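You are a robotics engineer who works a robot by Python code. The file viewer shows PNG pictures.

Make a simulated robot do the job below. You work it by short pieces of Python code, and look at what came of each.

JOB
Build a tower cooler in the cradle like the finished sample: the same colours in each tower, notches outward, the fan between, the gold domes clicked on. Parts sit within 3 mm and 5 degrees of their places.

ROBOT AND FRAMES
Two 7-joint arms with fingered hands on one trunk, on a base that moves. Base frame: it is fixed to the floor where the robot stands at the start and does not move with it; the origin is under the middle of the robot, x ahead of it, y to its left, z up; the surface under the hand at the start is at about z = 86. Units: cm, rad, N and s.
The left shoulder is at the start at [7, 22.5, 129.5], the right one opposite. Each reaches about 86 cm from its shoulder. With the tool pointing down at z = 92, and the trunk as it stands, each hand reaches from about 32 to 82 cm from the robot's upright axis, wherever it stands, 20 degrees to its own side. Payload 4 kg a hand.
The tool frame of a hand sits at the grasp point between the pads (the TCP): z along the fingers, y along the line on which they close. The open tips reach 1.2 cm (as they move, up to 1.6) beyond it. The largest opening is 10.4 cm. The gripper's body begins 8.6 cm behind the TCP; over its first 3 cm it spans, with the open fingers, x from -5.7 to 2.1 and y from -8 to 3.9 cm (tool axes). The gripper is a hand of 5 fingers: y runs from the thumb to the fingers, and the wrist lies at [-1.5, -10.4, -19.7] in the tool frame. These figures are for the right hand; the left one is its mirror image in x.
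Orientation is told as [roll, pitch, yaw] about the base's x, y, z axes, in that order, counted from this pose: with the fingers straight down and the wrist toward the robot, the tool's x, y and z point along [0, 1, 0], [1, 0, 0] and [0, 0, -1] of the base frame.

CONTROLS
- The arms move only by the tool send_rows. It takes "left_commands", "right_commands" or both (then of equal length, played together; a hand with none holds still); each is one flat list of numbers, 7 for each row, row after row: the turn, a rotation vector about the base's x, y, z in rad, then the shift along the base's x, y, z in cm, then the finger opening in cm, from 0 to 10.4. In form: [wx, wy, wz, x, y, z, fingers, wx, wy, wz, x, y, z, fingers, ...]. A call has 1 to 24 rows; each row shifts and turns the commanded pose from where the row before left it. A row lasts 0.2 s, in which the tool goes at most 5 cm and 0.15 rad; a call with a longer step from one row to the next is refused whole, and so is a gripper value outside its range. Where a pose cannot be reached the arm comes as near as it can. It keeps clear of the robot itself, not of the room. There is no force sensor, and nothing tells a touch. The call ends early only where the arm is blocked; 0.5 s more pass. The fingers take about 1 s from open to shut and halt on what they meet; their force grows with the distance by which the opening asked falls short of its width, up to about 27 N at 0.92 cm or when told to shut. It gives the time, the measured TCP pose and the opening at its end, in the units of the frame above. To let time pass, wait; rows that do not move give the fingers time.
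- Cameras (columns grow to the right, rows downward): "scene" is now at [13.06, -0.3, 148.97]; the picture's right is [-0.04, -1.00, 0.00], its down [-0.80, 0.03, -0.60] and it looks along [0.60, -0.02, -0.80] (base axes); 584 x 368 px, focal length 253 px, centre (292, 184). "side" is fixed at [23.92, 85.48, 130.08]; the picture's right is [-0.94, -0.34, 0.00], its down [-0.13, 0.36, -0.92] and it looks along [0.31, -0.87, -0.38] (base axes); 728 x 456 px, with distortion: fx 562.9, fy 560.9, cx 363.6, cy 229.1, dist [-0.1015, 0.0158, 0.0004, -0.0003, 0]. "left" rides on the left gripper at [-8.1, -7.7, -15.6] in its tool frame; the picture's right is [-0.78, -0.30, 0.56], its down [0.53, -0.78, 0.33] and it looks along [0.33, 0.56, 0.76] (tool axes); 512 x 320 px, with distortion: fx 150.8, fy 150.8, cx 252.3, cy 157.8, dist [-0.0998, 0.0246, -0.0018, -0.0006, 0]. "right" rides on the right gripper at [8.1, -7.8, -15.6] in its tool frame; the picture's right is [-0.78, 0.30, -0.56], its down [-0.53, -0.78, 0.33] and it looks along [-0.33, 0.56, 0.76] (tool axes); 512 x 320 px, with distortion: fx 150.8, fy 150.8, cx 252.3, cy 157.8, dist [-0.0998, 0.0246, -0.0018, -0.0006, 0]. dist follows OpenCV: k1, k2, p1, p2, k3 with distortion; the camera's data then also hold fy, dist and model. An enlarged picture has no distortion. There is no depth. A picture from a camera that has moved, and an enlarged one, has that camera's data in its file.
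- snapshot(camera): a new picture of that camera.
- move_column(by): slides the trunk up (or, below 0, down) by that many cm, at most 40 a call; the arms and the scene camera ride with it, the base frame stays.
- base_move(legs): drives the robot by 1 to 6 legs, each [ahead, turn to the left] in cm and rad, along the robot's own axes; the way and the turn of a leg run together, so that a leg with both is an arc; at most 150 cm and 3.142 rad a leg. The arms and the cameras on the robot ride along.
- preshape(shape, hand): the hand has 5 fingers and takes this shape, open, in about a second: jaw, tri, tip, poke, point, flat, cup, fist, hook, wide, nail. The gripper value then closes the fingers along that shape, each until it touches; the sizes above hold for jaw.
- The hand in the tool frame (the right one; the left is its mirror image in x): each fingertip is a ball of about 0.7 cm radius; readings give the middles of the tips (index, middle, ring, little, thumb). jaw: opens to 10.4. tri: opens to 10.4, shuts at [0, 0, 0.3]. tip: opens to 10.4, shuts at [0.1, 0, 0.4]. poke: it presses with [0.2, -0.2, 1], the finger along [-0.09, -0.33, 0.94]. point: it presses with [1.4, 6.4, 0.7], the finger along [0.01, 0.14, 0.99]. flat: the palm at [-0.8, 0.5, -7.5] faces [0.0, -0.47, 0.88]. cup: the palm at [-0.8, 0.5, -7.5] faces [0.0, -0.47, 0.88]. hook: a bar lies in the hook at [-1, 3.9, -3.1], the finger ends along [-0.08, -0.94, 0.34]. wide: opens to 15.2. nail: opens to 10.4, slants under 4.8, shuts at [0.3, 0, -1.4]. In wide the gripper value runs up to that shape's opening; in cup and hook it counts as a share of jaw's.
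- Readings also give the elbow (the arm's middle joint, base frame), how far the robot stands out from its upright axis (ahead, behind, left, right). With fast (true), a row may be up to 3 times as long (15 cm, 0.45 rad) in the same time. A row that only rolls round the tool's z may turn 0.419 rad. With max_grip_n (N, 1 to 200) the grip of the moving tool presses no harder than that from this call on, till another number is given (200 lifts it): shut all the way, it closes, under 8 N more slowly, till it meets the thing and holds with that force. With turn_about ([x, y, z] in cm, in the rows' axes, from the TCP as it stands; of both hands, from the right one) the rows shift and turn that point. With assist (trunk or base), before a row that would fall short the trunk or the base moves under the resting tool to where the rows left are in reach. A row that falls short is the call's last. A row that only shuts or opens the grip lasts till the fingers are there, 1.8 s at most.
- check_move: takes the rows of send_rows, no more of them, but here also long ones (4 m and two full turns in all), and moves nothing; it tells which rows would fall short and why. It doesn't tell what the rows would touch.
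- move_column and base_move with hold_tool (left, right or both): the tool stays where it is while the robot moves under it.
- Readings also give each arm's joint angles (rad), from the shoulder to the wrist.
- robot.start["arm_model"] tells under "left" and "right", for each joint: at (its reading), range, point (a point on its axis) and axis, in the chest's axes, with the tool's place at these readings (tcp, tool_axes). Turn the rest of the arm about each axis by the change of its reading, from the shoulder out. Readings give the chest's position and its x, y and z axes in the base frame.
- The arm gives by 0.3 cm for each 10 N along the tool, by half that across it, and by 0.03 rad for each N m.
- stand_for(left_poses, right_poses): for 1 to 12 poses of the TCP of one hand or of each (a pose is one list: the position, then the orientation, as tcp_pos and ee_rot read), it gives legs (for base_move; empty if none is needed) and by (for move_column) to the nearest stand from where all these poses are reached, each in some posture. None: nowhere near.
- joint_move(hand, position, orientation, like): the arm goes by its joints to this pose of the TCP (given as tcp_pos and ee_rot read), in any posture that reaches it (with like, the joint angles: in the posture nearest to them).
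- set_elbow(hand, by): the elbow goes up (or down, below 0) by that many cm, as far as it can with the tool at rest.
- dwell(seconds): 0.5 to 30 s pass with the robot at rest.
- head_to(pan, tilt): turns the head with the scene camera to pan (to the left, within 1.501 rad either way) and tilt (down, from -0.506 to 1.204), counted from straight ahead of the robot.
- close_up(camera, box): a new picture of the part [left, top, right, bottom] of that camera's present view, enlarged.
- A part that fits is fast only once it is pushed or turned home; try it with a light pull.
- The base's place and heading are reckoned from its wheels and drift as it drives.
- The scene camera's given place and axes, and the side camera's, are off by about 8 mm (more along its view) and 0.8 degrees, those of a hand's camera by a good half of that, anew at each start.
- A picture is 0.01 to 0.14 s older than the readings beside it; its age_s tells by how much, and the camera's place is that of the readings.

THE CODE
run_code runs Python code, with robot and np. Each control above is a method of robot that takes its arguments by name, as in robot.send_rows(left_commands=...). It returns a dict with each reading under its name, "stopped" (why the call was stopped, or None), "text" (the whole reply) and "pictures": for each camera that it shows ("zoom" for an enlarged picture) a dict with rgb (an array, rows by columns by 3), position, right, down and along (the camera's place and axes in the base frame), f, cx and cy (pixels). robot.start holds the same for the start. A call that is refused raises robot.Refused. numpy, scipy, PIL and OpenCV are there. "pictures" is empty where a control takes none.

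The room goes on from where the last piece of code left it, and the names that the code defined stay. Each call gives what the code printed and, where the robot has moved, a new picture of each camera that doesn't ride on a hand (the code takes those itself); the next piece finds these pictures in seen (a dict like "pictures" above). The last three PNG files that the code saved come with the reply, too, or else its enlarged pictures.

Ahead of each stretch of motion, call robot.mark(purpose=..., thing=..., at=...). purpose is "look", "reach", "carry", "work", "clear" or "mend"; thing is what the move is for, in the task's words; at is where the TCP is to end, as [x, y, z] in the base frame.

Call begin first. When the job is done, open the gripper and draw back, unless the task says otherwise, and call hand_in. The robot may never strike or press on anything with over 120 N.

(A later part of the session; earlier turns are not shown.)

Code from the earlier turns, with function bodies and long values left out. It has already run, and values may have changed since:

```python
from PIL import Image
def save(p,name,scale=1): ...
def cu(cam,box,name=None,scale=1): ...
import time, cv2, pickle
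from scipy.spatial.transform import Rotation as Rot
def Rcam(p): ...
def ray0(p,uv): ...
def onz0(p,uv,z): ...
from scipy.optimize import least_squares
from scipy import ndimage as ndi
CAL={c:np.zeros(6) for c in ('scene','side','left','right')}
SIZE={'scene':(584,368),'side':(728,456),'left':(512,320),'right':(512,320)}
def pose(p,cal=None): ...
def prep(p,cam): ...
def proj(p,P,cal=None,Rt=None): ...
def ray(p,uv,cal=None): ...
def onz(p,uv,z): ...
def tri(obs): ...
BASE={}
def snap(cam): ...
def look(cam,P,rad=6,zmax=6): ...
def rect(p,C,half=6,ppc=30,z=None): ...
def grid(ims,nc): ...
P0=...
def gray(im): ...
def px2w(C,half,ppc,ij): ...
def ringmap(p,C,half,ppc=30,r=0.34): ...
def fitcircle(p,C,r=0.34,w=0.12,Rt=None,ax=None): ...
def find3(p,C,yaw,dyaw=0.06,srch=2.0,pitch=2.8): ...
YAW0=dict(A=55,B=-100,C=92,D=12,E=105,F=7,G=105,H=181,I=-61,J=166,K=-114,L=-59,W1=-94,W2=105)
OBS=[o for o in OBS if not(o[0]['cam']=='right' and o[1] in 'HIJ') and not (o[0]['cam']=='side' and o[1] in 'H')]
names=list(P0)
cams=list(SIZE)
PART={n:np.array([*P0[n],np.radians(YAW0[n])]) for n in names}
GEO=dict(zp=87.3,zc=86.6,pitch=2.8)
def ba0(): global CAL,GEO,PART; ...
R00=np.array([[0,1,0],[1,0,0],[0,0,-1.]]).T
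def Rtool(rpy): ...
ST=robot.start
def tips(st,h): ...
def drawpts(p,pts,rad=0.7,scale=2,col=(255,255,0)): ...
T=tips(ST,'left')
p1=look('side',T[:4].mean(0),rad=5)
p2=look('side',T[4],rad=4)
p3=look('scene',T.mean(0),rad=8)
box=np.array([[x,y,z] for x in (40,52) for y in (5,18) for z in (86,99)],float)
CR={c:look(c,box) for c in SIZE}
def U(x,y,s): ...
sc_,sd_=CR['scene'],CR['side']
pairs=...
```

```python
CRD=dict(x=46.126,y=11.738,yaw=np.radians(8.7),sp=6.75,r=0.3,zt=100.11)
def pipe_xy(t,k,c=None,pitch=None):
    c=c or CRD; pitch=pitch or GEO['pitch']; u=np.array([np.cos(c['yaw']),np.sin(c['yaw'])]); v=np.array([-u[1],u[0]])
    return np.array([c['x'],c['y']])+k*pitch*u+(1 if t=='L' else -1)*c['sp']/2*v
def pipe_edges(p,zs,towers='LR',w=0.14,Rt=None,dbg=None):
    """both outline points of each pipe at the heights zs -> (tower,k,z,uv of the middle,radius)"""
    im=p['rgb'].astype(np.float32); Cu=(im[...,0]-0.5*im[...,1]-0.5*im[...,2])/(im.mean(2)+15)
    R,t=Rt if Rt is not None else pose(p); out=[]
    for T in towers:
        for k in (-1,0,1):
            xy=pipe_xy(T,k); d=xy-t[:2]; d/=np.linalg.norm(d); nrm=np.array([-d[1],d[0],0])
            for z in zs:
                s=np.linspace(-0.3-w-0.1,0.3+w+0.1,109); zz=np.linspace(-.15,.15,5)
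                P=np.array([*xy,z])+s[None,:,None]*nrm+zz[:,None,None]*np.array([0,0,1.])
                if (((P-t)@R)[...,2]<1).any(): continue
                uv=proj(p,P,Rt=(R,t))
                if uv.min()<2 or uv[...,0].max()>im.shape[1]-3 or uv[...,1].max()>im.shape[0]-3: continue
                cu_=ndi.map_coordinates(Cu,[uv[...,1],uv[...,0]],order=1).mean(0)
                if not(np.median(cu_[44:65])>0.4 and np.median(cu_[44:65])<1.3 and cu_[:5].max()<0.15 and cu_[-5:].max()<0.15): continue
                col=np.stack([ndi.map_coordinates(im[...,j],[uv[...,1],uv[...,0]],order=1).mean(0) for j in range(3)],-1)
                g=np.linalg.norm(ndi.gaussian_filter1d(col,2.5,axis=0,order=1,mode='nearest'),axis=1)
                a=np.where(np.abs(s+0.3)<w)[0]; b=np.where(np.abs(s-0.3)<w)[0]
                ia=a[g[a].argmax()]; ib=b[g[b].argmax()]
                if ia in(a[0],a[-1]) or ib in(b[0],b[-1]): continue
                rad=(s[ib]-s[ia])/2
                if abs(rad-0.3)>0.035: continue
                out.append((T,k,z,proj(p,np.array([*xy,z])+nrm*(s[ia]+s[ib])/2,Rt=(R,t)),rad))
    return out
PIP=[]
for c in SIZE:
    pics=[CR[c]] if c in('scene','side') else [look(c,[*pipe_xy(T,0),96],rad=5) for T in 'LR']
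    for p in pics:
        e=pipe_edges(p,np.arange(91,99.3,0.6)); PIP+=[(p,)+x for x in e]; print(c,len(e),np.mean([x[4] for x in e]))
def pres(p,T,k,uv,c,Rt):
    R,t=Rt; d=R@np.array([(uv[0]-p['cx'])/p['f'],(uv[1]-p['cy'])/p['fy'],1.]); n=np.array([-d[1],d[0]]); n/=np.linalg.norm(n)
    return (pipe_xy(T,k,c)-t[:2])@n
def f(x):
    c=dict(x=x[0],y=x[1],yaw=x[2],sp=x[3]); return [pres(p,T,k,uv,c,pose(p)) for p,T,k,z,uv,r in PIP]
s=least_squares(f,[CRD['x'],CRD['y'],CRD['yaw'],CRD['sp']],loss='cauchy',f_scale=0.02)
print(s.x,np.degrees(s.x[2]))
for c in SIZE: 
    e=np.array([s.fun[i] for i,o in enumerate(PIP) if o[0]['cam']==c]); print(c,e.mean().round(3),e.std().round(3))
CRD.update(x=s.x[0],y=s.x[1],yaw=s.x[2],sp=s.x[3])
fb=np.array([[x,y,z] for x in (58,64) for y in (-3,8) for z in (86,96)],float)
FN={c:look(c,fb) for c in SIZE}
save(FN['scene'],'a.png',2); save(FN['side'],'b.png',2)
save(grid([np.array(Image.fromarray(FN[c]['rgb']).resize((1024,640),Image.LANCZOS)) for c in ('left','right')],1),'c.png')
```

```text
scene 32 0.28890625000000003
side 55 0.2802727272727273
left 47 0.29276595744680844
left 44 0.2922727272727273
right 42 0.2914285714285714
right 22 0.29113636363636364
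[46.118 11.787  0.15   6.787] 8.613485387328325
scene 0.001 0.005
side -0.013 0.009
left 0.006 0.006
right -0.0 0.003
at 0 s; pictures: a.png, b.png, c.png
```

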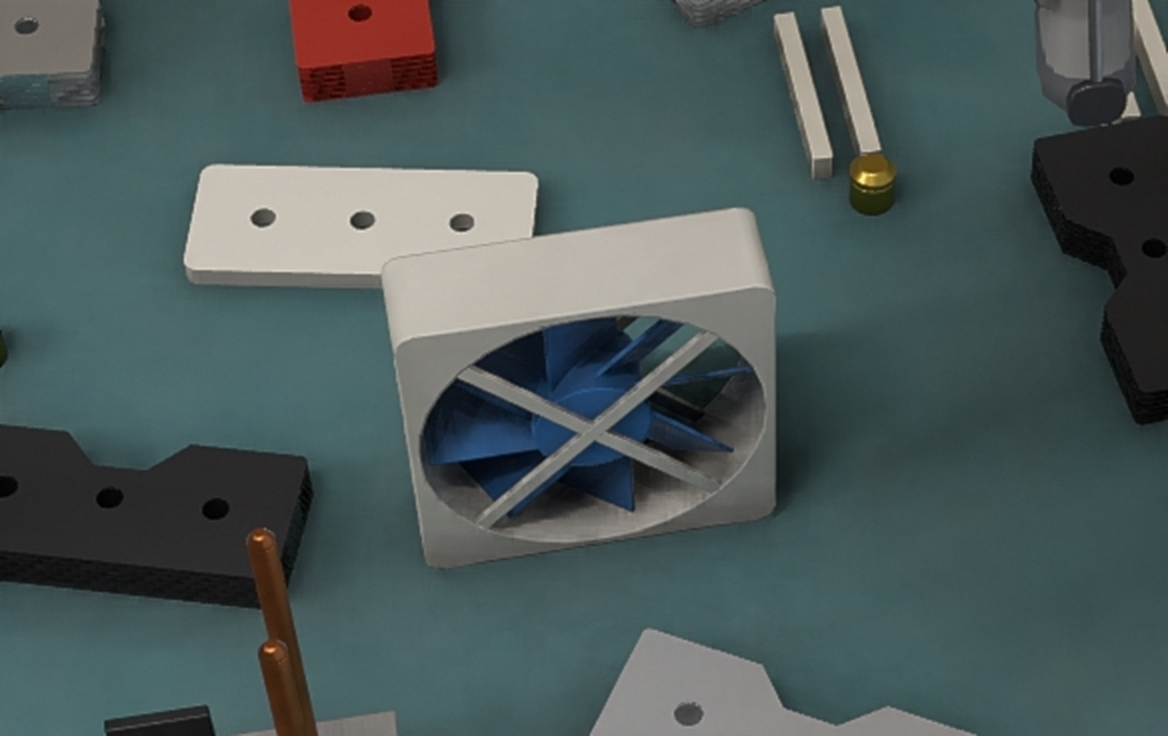

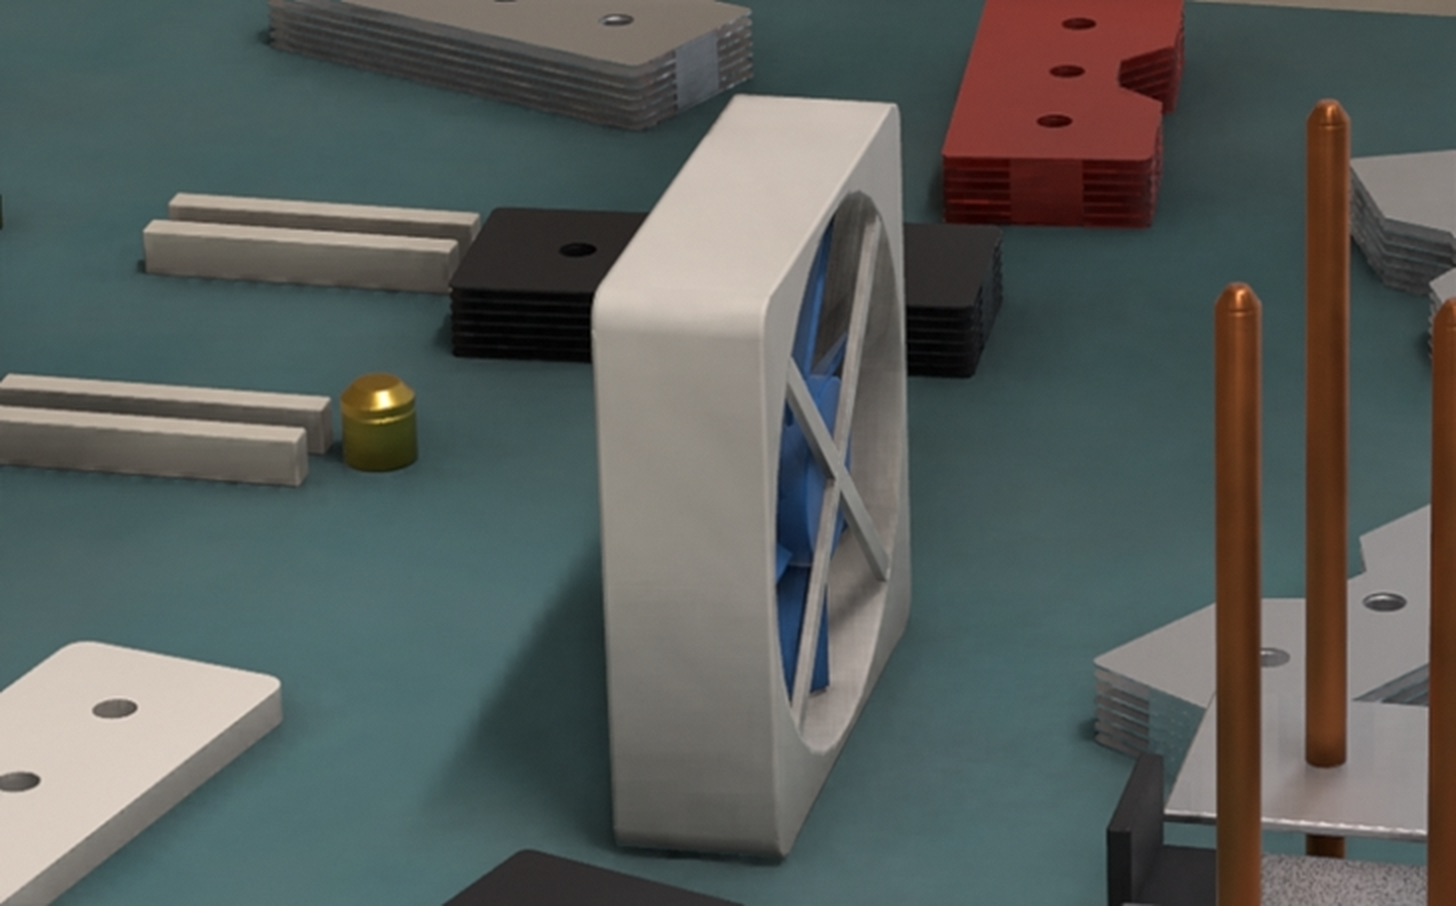

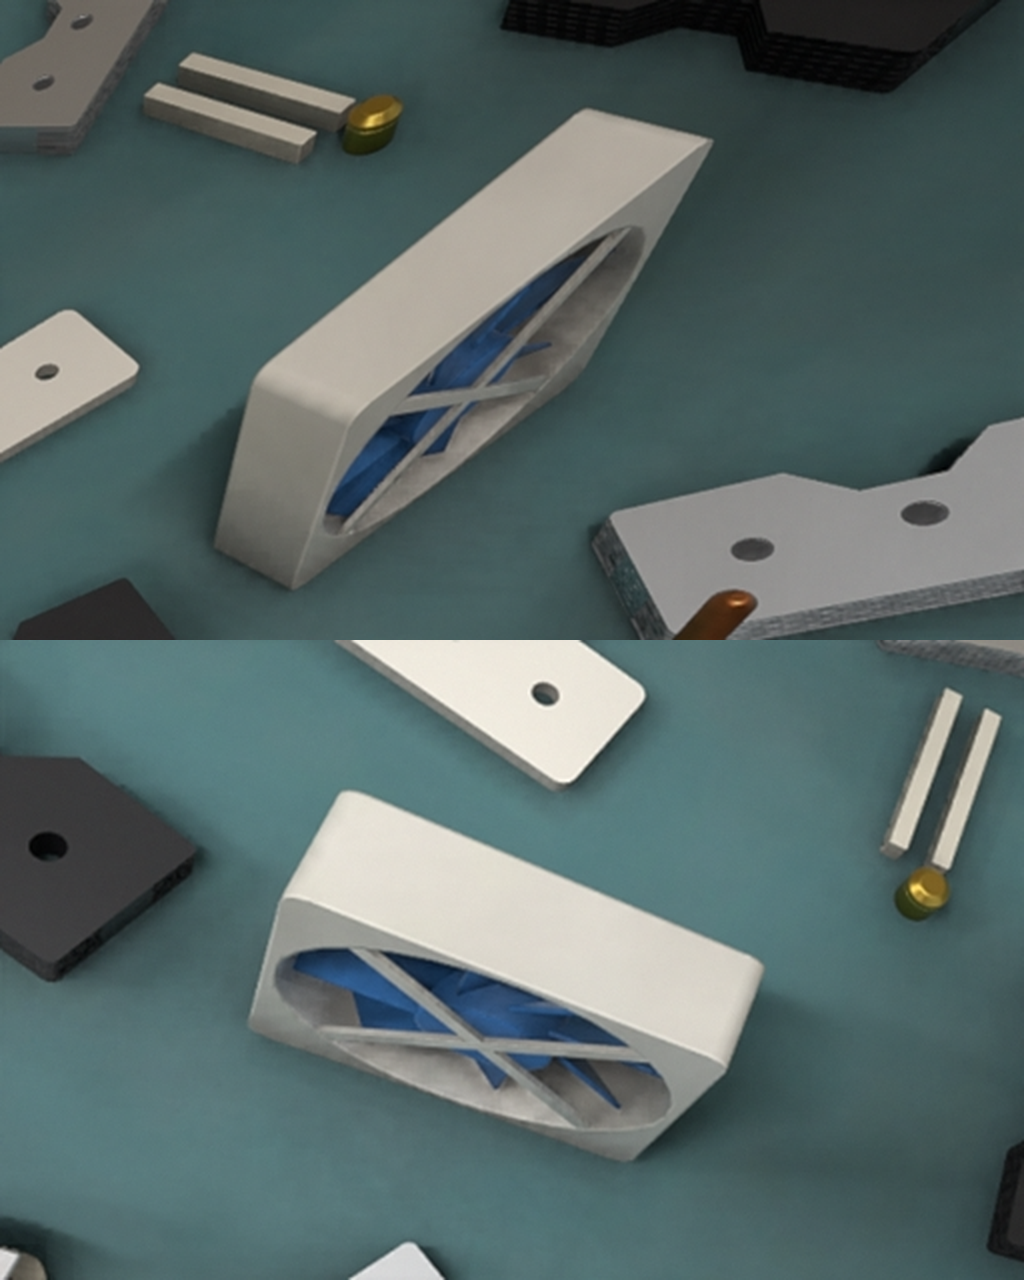

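```python
s_,d_=FN['scene'],FN['side']
for k,(a,b) in dict(TLn=((399,345),(766,302)),TLf=((384,265),(595,295)),TRn=((772,291),(896,104)),TRf=((750,209),(735,96)),BLn=((431,565),(783,855)),BRn=((773,512),(909,625)),dome4=((873,163),(378,381))).items():
    print(k,*tri([(s_,U(*a,2)),(d_,U(*b,2))]))
DOM=dict(d1=(71.9,25.1),d2=(66.2,24.2),d3=(66.9,19.5),d4=(71.5,-4.7),d5=(45.6,-32.0),d6=(83,-13))
# d6 from the left camera's first picture
print(onz(BASE['left'],(385,37.5),86.7))
DOM['d6']=tuple(onz(BASE['left'],(385,37.5),86.7)[:2])
DV={}
ims=[]
for c in SIZE:
    for n,xy in DOM.items():
        p=look(c,[*xy,86.7],rad=2); DV[n,c]=p
        if p is None: ims.append(np.zeros((220,220,3),np.uint8)); continue
        uv=proj(p,[*xy,86.7]); R,t=pose(p); k=p['f']/((np.array([*xy,86.7])-t)@R)[2]
        M=np.array([[60/k,0,110-uv[0]*60/k],[0,60/k,110-uv[1]*60/k]])
        im=cv2.warpAffine(p['rgb'],M,(220,220),flags=cv2.INTER_CUBIC); cv2.circle(im,(110,110),2,(255,0,0),-1); ims.append(im)
save(grid(ims,6),'a.png')
# plan view
im=np.ascontiguousarray(rect(BASE['scene'],[60,5,86],half=55,ppc=10))
for v in range(-50,111,10):
    i=int((60-v)*10+549.5); cv2.line(im,(0,i),(1100,i),(255,255,0),1); cv2.putText(im,'x%d'%v,(2,i-2),0,.45,(255,255,0),1)
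    j=int((5-v)*10+549.5); cv2.line(im,(j,0),(j,1100),(255,255,0),1); cv2.putText(im,'y%d'%v,(j+2,14),0,.45,(255,255,0),1)
save(im,'b.png'); save(BASE['scene'],'c.png',2.5)
```

```text
TLn [58.643  6.89  95.204] [0.076, 0.076]
TLf [61.182  7.359 95.167] [0.066, 0.066]
TRn [60.158 -1.894 95.041] [0.055, 0.055]
TRf [62.778 -1.443 95.043] [0.025, 0.025]
BLn [58.714  6.942 86.219] [0.026, 0.026]
BRn [60.279 -1.936 85.947] [0.092, 0.092]
dome4 [71.385 -5.084 87.485] [0.014, 0.014]
[ 83.714 -12.424  86.7  ]
at 0 s; pictures: a.png, b.png, c.png
```

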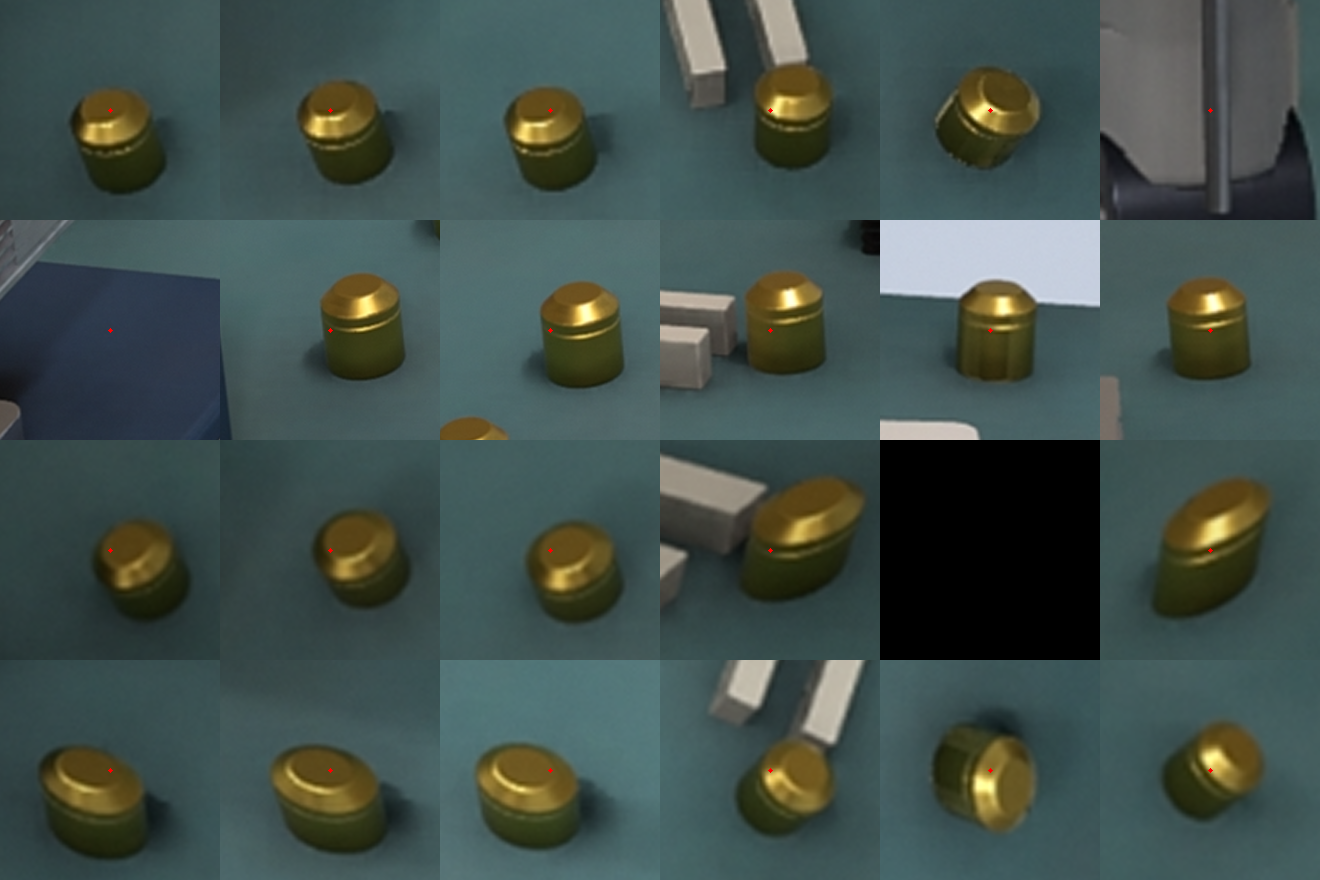

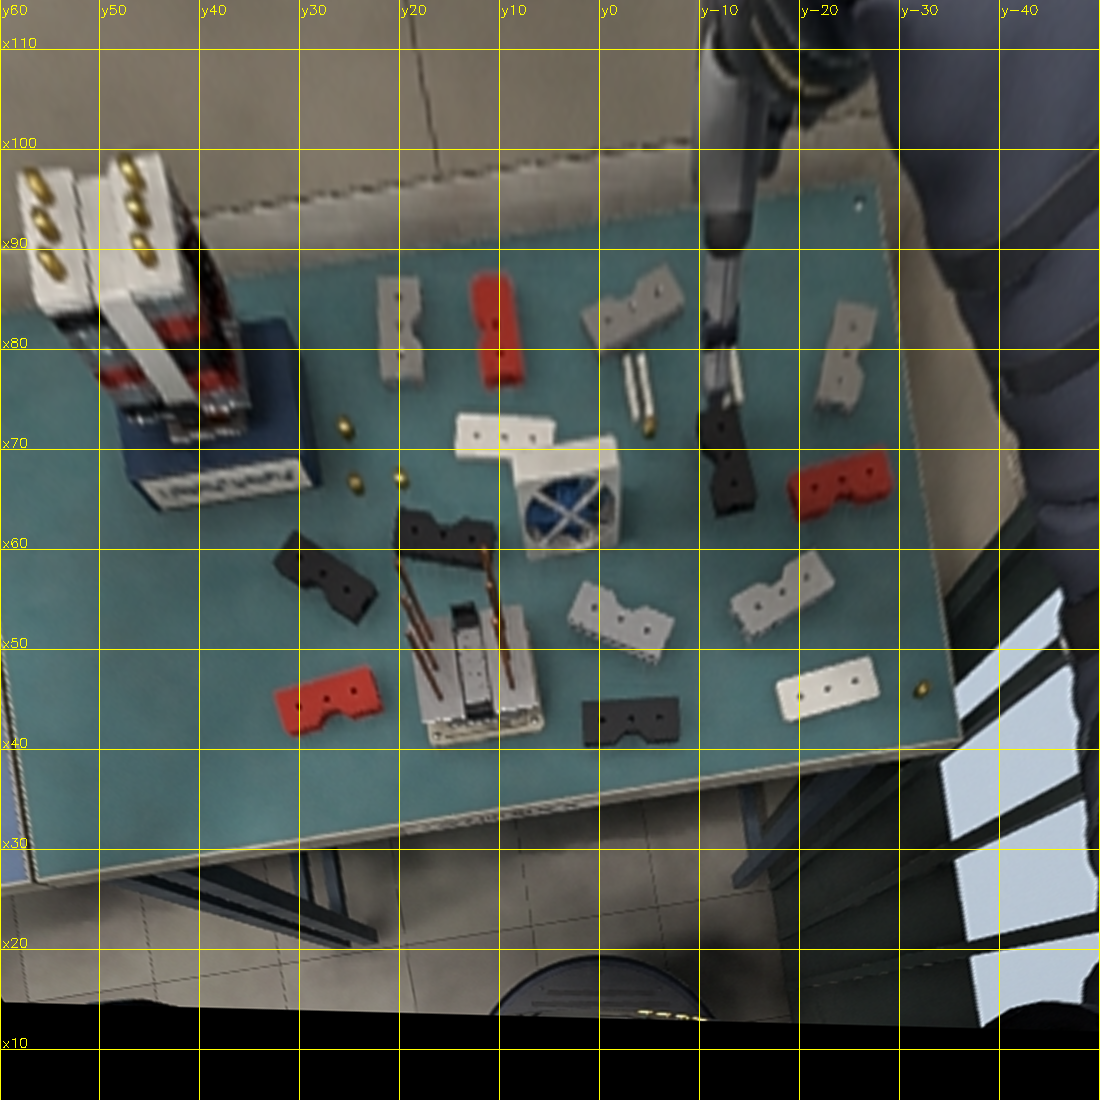

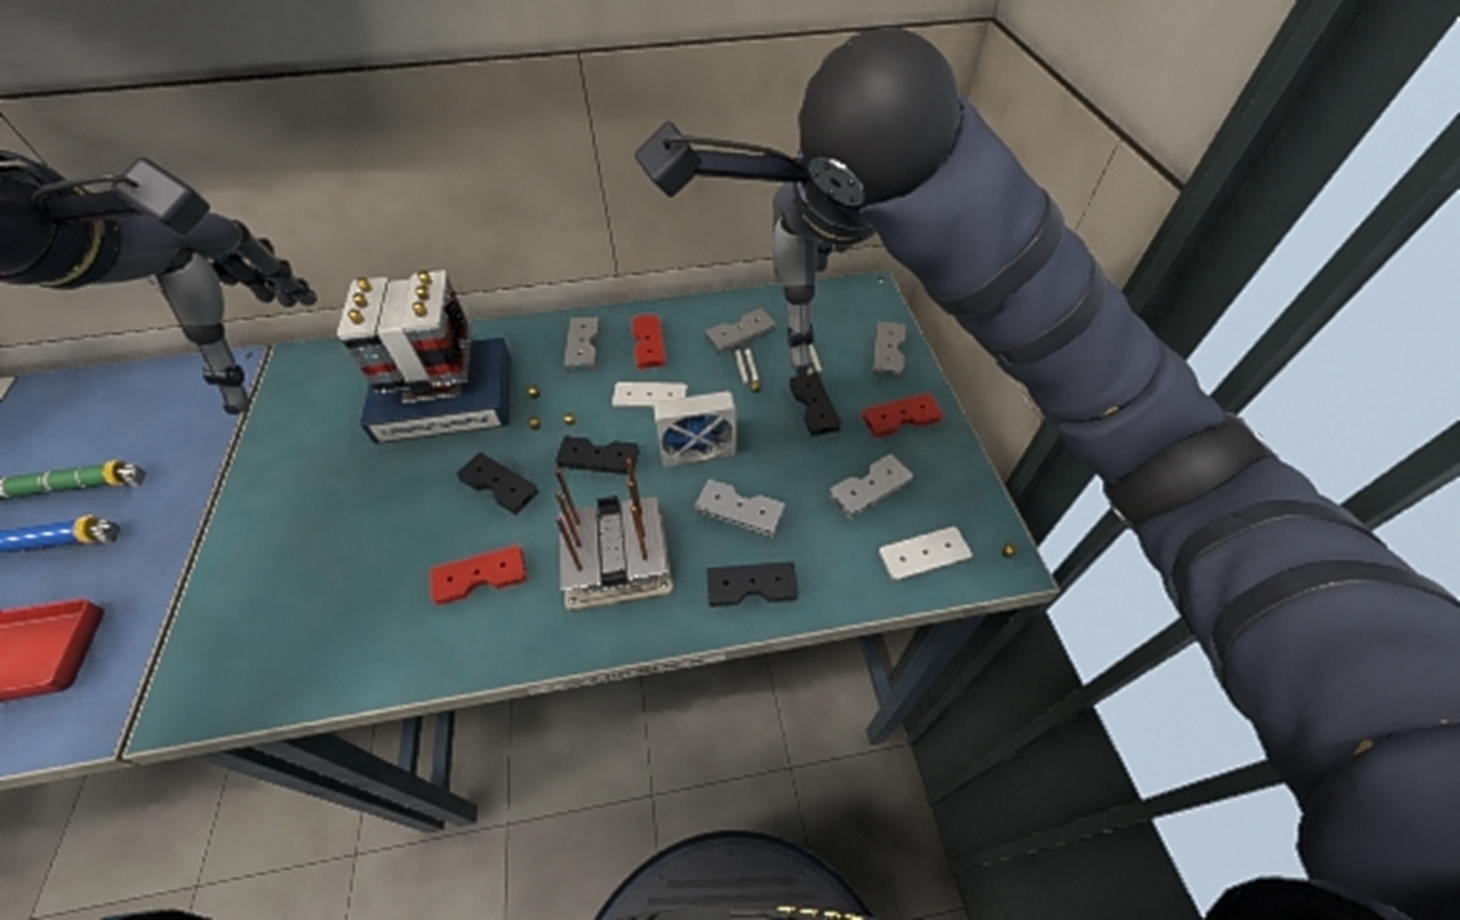

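```python
z=prep(cu('scene',[205,250,300,290]),'scene'); save(z,'a.png',2.5)
b=BASE['scene']
for uv in [(908,750),(930,805),(965,900),(995,19),(0,97),(1180,188)]:
    print(uv,onz(b,U(*uv,2.5),0))
print('corner',tri([(b,U(995,19,2.5)),(BASE['side'],(233,48))]),tri([(b,U(995,19,2.5)),(BASE['right'],U(717,207,2))]))
print('wall end',tri([(b,U(1180,188,2.5)),(BASE['side'],(400,54))]))
X,_=tri([(b,U(995,19,2.5)),(BASE['side'],(233,48))])
print(onz(b,U(0,97,2.5),X[2]),onz(b,U(1180,188,2.5),X[2]))
sb=np.array([[x,y,z] for x in (64,80) for y in (28,46) for z in (86,104)],float)
SM={c:look(c,sb) for c in ('scene','side','left','right')}
save(SM['scene'],'b.png',2.5); save(SM['side'],'c.png',2)
```

```text
(908, 750) [ 43.38  -39.197   0.   ]
(930, 805) [ 32.603 -41.715   0.   ]
(965, 900) [ 16.18  -44.976   0.   ]
(995, 19) [ 455.967 -173.06     0.   ]
(0, 97) [373.604 374.392   0.   ]
(1180, 188) [ 264.472 -200.038    0.   ]
corner (array([ 99.193, -34.167, 120.101]), [0.038, 0.038]) (array([ 99.873, -34.281, 120.098]), [0.28, 0.28])
wall end (array([ 59.962, -38.597, 119.962]), [0.977, 0.977])
[ 82.971  72.902 120.101] [ 61.635 -39.407 120.101]
at 0 s; pictures: a.png, b.png, c.png
```

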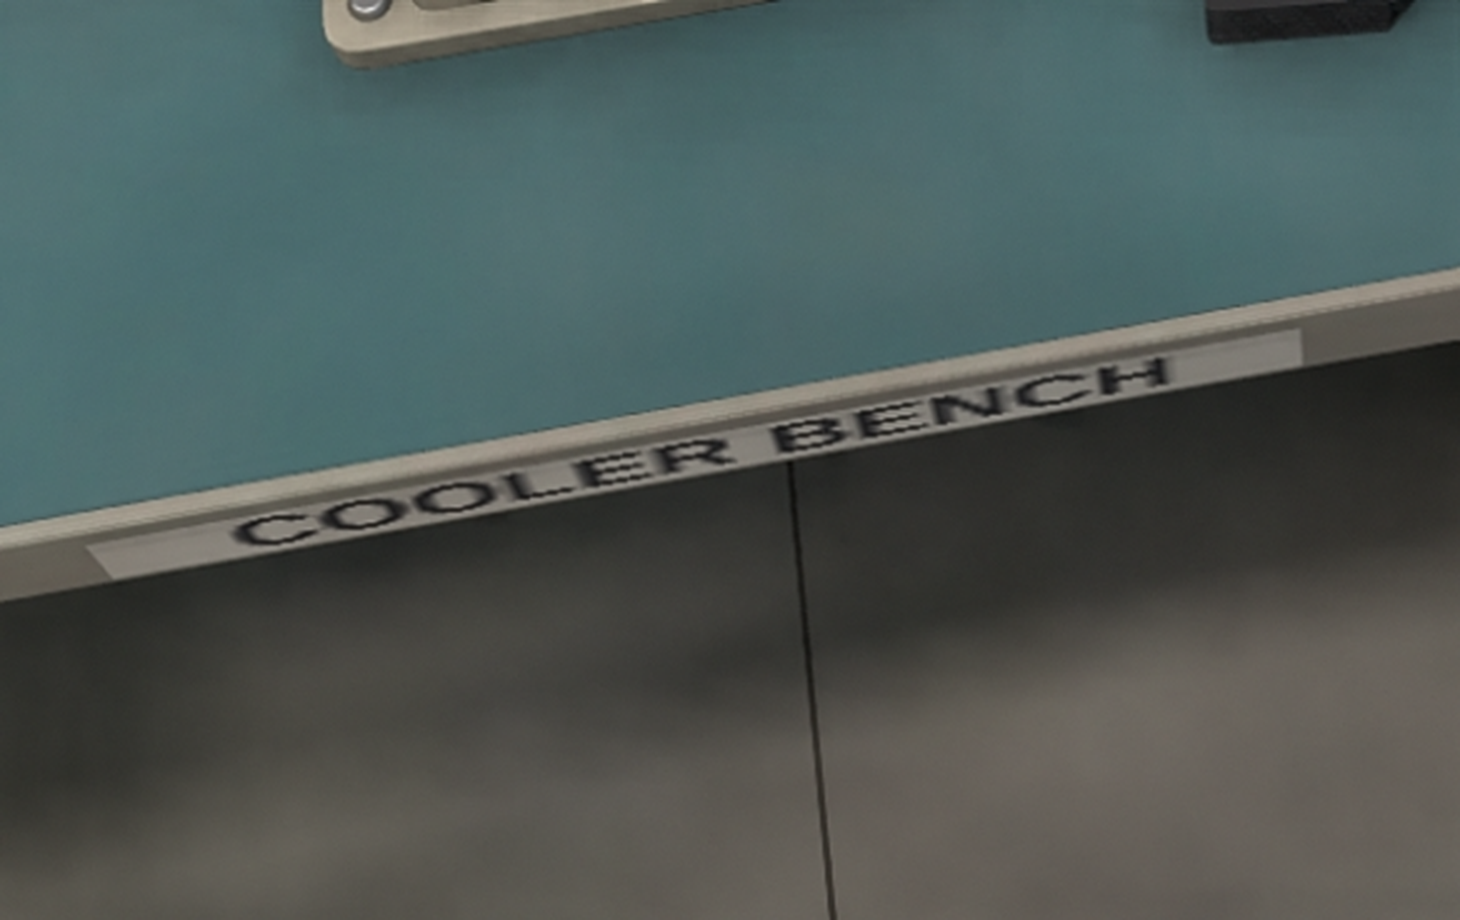

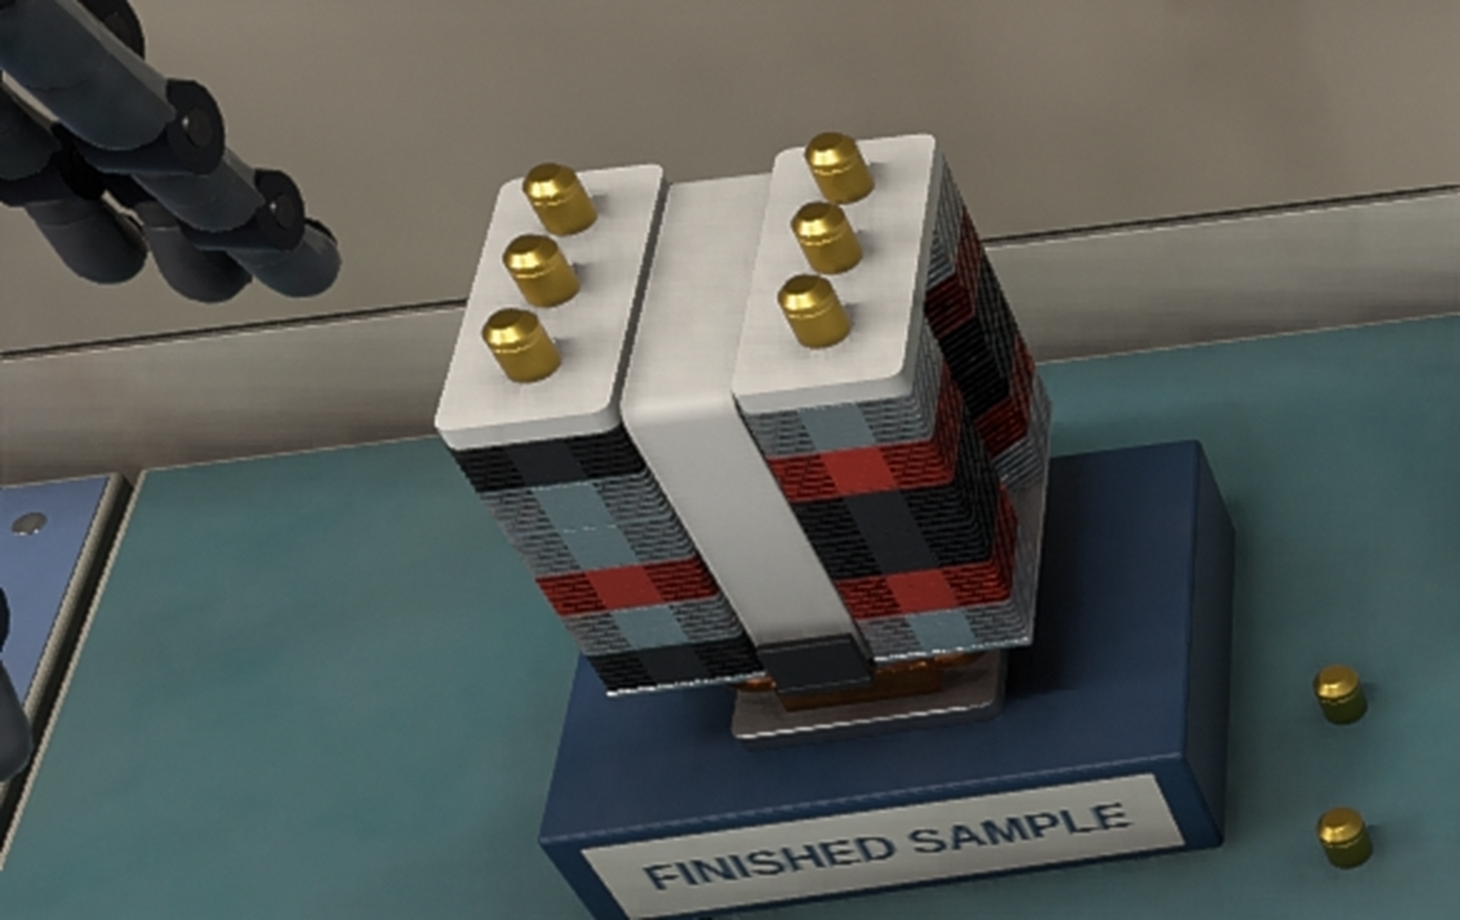

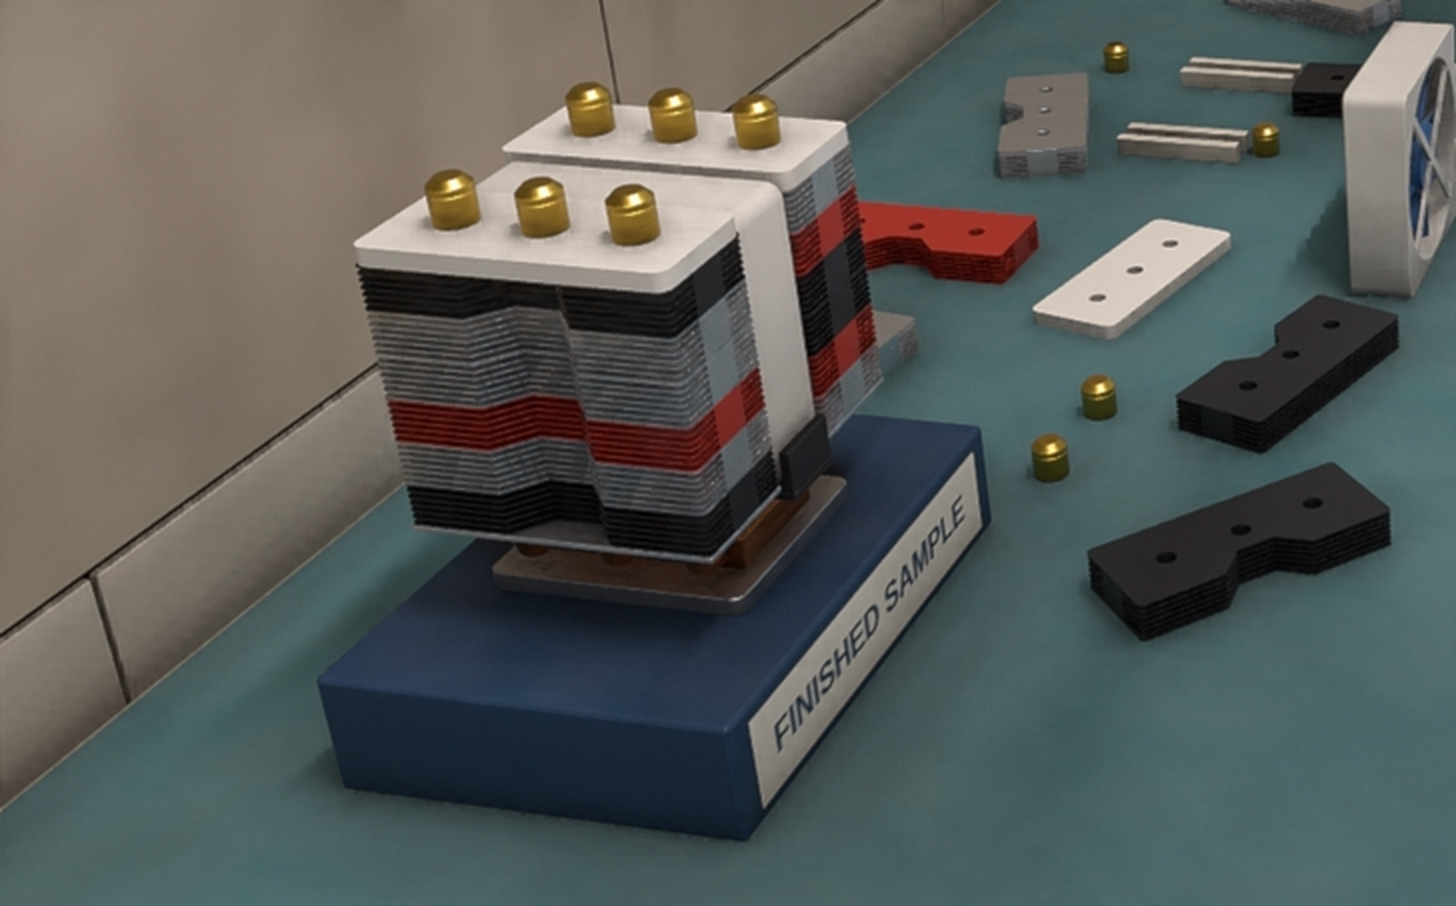

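```python
AM=robot.start['arm_model']
def rotm(a,t):
    K=np.array([[0,-a[2],a[1]],[a[2],0,-a[0]],[-a[1],a[0],0]]); return np.eye(3)+np.sin(t)*K+(1-np.cos(t))*K@K
ARM={h:dict(at=np.array(AM[h]['at']),rng=np.array(AM[h]['range']),pt=np.array(AM[h]['point']),ax=np.array(AM[h]['axis'])/np.linalg.norm(AM[h]['axis'],axis=1)[:,None],tcp=np.array(AM[h]['tcp']),R=Rot.from_matrix(np.array(AM[h]['tool_axes']).T).as_matrix()) for h in AM}
def fk(h,q):
    a=ARM[h]; R=np.eye(3); t=np.zeros(3); P=[];A=[]
    for i in range(7):
        P.append(R@a['pt'][i]+t); A.append(R@a['ax'][i])
        Ri=rotm(a['ax'][i],q[i]-a['at'][i]); t=t+R@(a['pt'][i]-Ri@a['pt'][i]); R=R@Ri
    return R@a['tcp']+t,R@a['R'],np.array(P),np.array(A)
for h in ARM:
    p,R,P,A=fk(h,np.zeros(7)); print(h,p,'\n',R,'\n',P,'\n',A)
r=robot.check_move(right_commands=[0,0,0,25,-18,-28,10.4]); print(r)
r=robot.check_move(left_commands=[0,0,0,30,-15,-28,10.4]); print(r['text'])
r=robot.check_move(left_commands=[0,0,-0.6,6.4,-8,-28,10.4]); print(r['text'])
print(robot.stand_for(left_poses=[[80.6,19.4,87,0,0,0],[46,15,100,0,0,0.15]],right_poses=[[82.5,-3.4,87,0,0,0.5],[46,8,100,0,0,1.7]]))
print([m for m in dir(robot) if not m.startswith('_')])
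```

```text
left [  3.466  20.998 -86.025] 
 [[-0.     0.799 -0.602]
 [ 1.     0.     0.   ]
 [ 0.    -0.602 -0.799]] 
 [[  6.98   15.48    0.01 ]
 [  6.98   22.48    0.01 ]
 [  6.977  22.479  -9.891]
 [  8.986  22.489 -32.992]
 [  6.993  22.493 -42.913]
 [  6.992  22.496 -63.993]
 [  6.994  22.497 -69.491]] 
 [[ 0. -1. -0.]
 [ 1. -0.  0.]
 [-0. -0.  1.]
 [-0. -1. -0.]
 [-0. -0.  1.]
 [-0. -1. -0.]
 [-0. -0.  1.]]
right [  3.464 -21.007 -86.018] 
 [[-0.     0.799 -0.602]
 [ 1.     0.     0.   ]
 [ 0.    -0.602 -0.799]] 
 [[  6.98  -15.52    0.01 ]
 [  6.981 -22.52    0.01 ]
 [  6.974 -22.518  -9.89 ]
 [  8.983 -22.513 -32.981]
 [  6.979 -22.511 -42.899]
 [  6.985 -22.503 -63.976]
 [  6.991 -22.504 -69.474]] 
 [[ 0. -1. -0.]
 [-1.  0. -0.]
 [ 0.  0. -1.]
 [ 0. -1. -0.]
 [ 0.  0. -1.]
 [ 0. -1. -0.]
 [ 0.  0. -1.]]
{'stopped': None, 'text': 'right hand would fall short: row 1 (row 1: the arm is stretched; short by 0.9 cm and 0.0 rad; the last pose is in reach with the trunk moved by -5.0 cm; with assist the robot looks for a place from which the rows are in reach)\nright fingertips at the last pose, as now bent (base frame): [[84.0, -23.8, 87.1], [84.1, -25.5, 87.0], [84.1, -27.2, 87.4], [83.9, -28.7, 89.3], [72.3, -24.3, 87.2]]', 'right hand would fall short': 'row 1 (row 1: the arm is stretched; short by 0.9 cm and 0.0 rad; the last pose is in reach with the trunk moved by -5.0 cm; with assist the robot looks for a place from which the rows are in reach)', 'right fingertips at the last pose, as now bent (base frame)': [[84.0, -23.8, 87.1], [84.1, -25.5, 87.0], [84.1, -27.2, 87.4], [83.9, -28.7, 89.3], [72.3, -24.3, 87.2]], 'pictures': {}}
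left hand would fall short: row 1 (row 1: the arm is stretched; short by 2.7 cm and 0.0 rad; the last pose is in reach with the trunk moved by -10.0 cm; with assist the robot looks for a place from which the rows are in reach)
left fingertips at the last pose, as now bent (base frame): [[85.9, 19.3, 87.3], [86.0, 21.0, 87.2], [86.1, 22.7, 87.6], [85.8, 24.2, 89.5], [74.2, 19.9, 87.4]]
every row is in reach
left fingertips at the last pose, as now bent (base frame): [[61.0, 23.1, 87.3], [62.0, 24.5, 87.2], [63.0, 25.8, 87.6], [63.6, 27.2, 89.5], [51.6, 30.2, 87.4]]
{'stopped': None, 'text': 'legs: [[0.0, 0.785], [21.21, 0.0], [0.0, -0.785]]\nby: -20.0', 'legs': [[0.0, 0.785], [21.21, 0.0], [0.0, -0.785]], 'by': -20.0, 'pictures': {}}
['Refused', 'start']
at 0 s; pictures: scene, side
```

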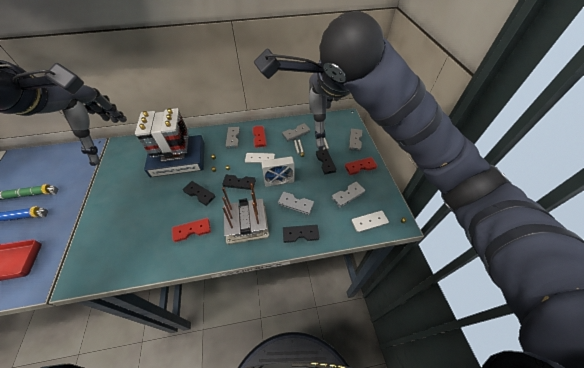

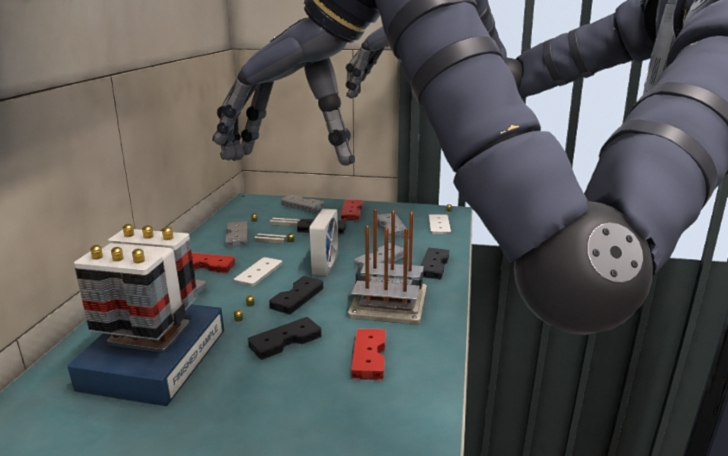

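```python
SG={'left':1,'right':-1}
Z0={h:fk(h,np.zeros(7)) for h in ARM}
SH={h:np.array([6.98,22.5*SG[h],0.01]) for h in ARM}
WT={h:Z0[h][1].T@(Z0[h][2][5]-Z0[h][0]) for h in ARM}
E0=np.array([2.,0,-33]); F0=np.array([-2.,0,-31])
def Ry(t): return rotm(np.array([0,1.,0]),t)
def Rz(t): return rotm(np.array([0,0,1.]),t)
Q4=np.linspace(0.14,2.6,400); D4=np.array([np.linalg.norm(E0+Ry(-t)@F0) for t in Q4])
PHI=np.radians(np.arange(-30,181,5))
def ik(h,p,R,phis=PHI):
    """chest frame; phi 0 = elbow down, 90 = elbow out. returns q (n,7), elbows, wrist"""
    s=SG[h]; W=p+R@WT[h]; v=W-SH[h]; d=np.linalg.norm(v)
    if d>D4[0] or d<D4[-1]: return None
    q4=np.interp(-d,-D4,Q4); w0=E0+Ry(-q4)@F0; a0=w0/np.linalg.norm(w0); b0=E0-a0*(E0@a0); b0/=np.linalg.norm(b0); M0=np.c_[a0,b0,np.cross(a0,b0)]
    a=v/d; dn=np.array([0,0,-1.])+a*a[2]; dn/=np.linalg.norm(dn); out=s*np.cross(a,dn)
    b=np.cos(phis)[:,None]*dn+np.sin(phis)[:,None]*out
    M=np.stack([np.tile(a,(len(phis),1)),b,np.cross(a,b)],-1); RU=M@M0.T
    e=Rot.from_matrix(RU).as_euler('YXZ'); q1=-e[:,0]; q2=s*e[:,1]; q3=s*e[:,2]
    RW=np.transpose(RU@Ry(-q4),(0,2,1))@(R@Z0[h][1].T)
    e=Rot.from_matrix(RW).as_euler('ZYZ')
    q=np.c_[q1,q2,q3,np.full(len(phis),q4),s*e[:,0],-e[:,1],s*e[:,2]]
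    return q,SH[h]+RU@E0,W
import warnings; warnings.filterwarnings('ignore')
for h in ARM:
    p,R,P,A=fk(h,ARM[h]['at']); q,E,W=ik(h,p,R); k=np.abs(q-ARM[h]['at']).sum(1).argmin(); print(h,np.degrees(PHI[k]),q[k],ARM[h]['at'],WT[h])
def seg(a,b,r0,r1,n):
    t=np.linspace(0,1,n)[:,None]; return np.c_[np.array(a)*(1-t)+np.array(b)*t,r0*(1-t)+r1*t]
def handballs(h,w):
    y=w/2+0.7
    B=[seg((-1.5,-10.4,-19.7),(-1.6,-4.0,-11.3),4.6,4.0,5),seg((-3.3,-2,-9.5),(-3.6,2.5,-7),2.3,1.8,3),seg((0,-2,-9.5),(0.4,2.5,-7),2.3,1.8,3),
       seg((8.1,-7.8,-15.6),(8.6,-8.6,-16.8),2.0,2.0,2),seg((2,-8,-16.5),(8.6,-8.6,-16.8),1.2,1.2,4),
       seg((0,-4.0,-9),(0,-y*.55-2,-4.5),2.0,1.4,3),seg((0,-y*.55-2,-4.5),(0,-y,0.2),1.1,.8,5)]
    for x in (0.8,-1.0,-2.8,-4.4):
        B+=[seg((x,2.7,-7),(x,y*.5+3.3,-4),1.1,1.1,3),seg((x,y*.5+3.3,-4),(x,y,0.3 if x>-4 else -1.6),1.0,.8,4)]
    B=np.vstack(B); B[:,0]*=-SG[h]; return B
def armballs(S,E,W): return np.vstack([seg(S,E,7,6,6),np.r_[E,6.5][None],seg(E,W,5.6,3.8,8)])
def allballs(st,h):
    p=np.array(st[h+'_tcp_pos']); R=Rtool(st[h+'_ee_rot']); B=handballs(h,st[h+'_gripper_width']); B[:,:3]=p+B[:,:3]@R.T
    C=np.array(st['chest axes']).T
    return np.vstack([B,armballs(np.array(st['chest position'])+C@SH[h],np.array(st[h+'_elbow']),p+R@WT[h])])
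def drawballs(p,B,scale=2):
    im=cv2.resize(p['rgb'],None,fx=scale,fy=scale,interpolation=cv2.INTER_CUBIC); R,t=pose(p)
    for b in B:
        d=((b[:3]-t)@R)
        if d[2]<8 or np.abs(d[:2]/d[2]).max()>1.3: continue
        uv=(proj(p,b[:3])+.5)*scale-.5; cv2.circle(im,tuple(int(v) for v in uv),int(b[3]*scale*p['f']/d[2]),(255,255,0),1,cv2.LINE_AA)
    return im
B=np.vstack([allballs(ST,h) for h in ARM])
save(drawballs(BASE['side'],B),'a.png'); save(drawballs(BASE['scene'],B,2.5),'b.png')
save(prep(cu('side',[200,0,420,175]),'side'),'c.png',2)
```

```text
left 40.0 [ 0.615  0.843 -0.043  2.077  0.883 -1.842  0.414] [ 0.614  0.832 -0.035  2.077  0.875 -1.851  0.405] [  1.5   -10.438 -19.721]
right 45.0 [ 1.05   0.278 -0.766  1.959  0.529 -2.022  0.929] [ 1.065  0.292 -0.786  1.958  0.551 -2.01   0.95 ] [ -1.493 -10.451 -19.724]
at 0 s; pictures: a.png, b.png, c.png
```

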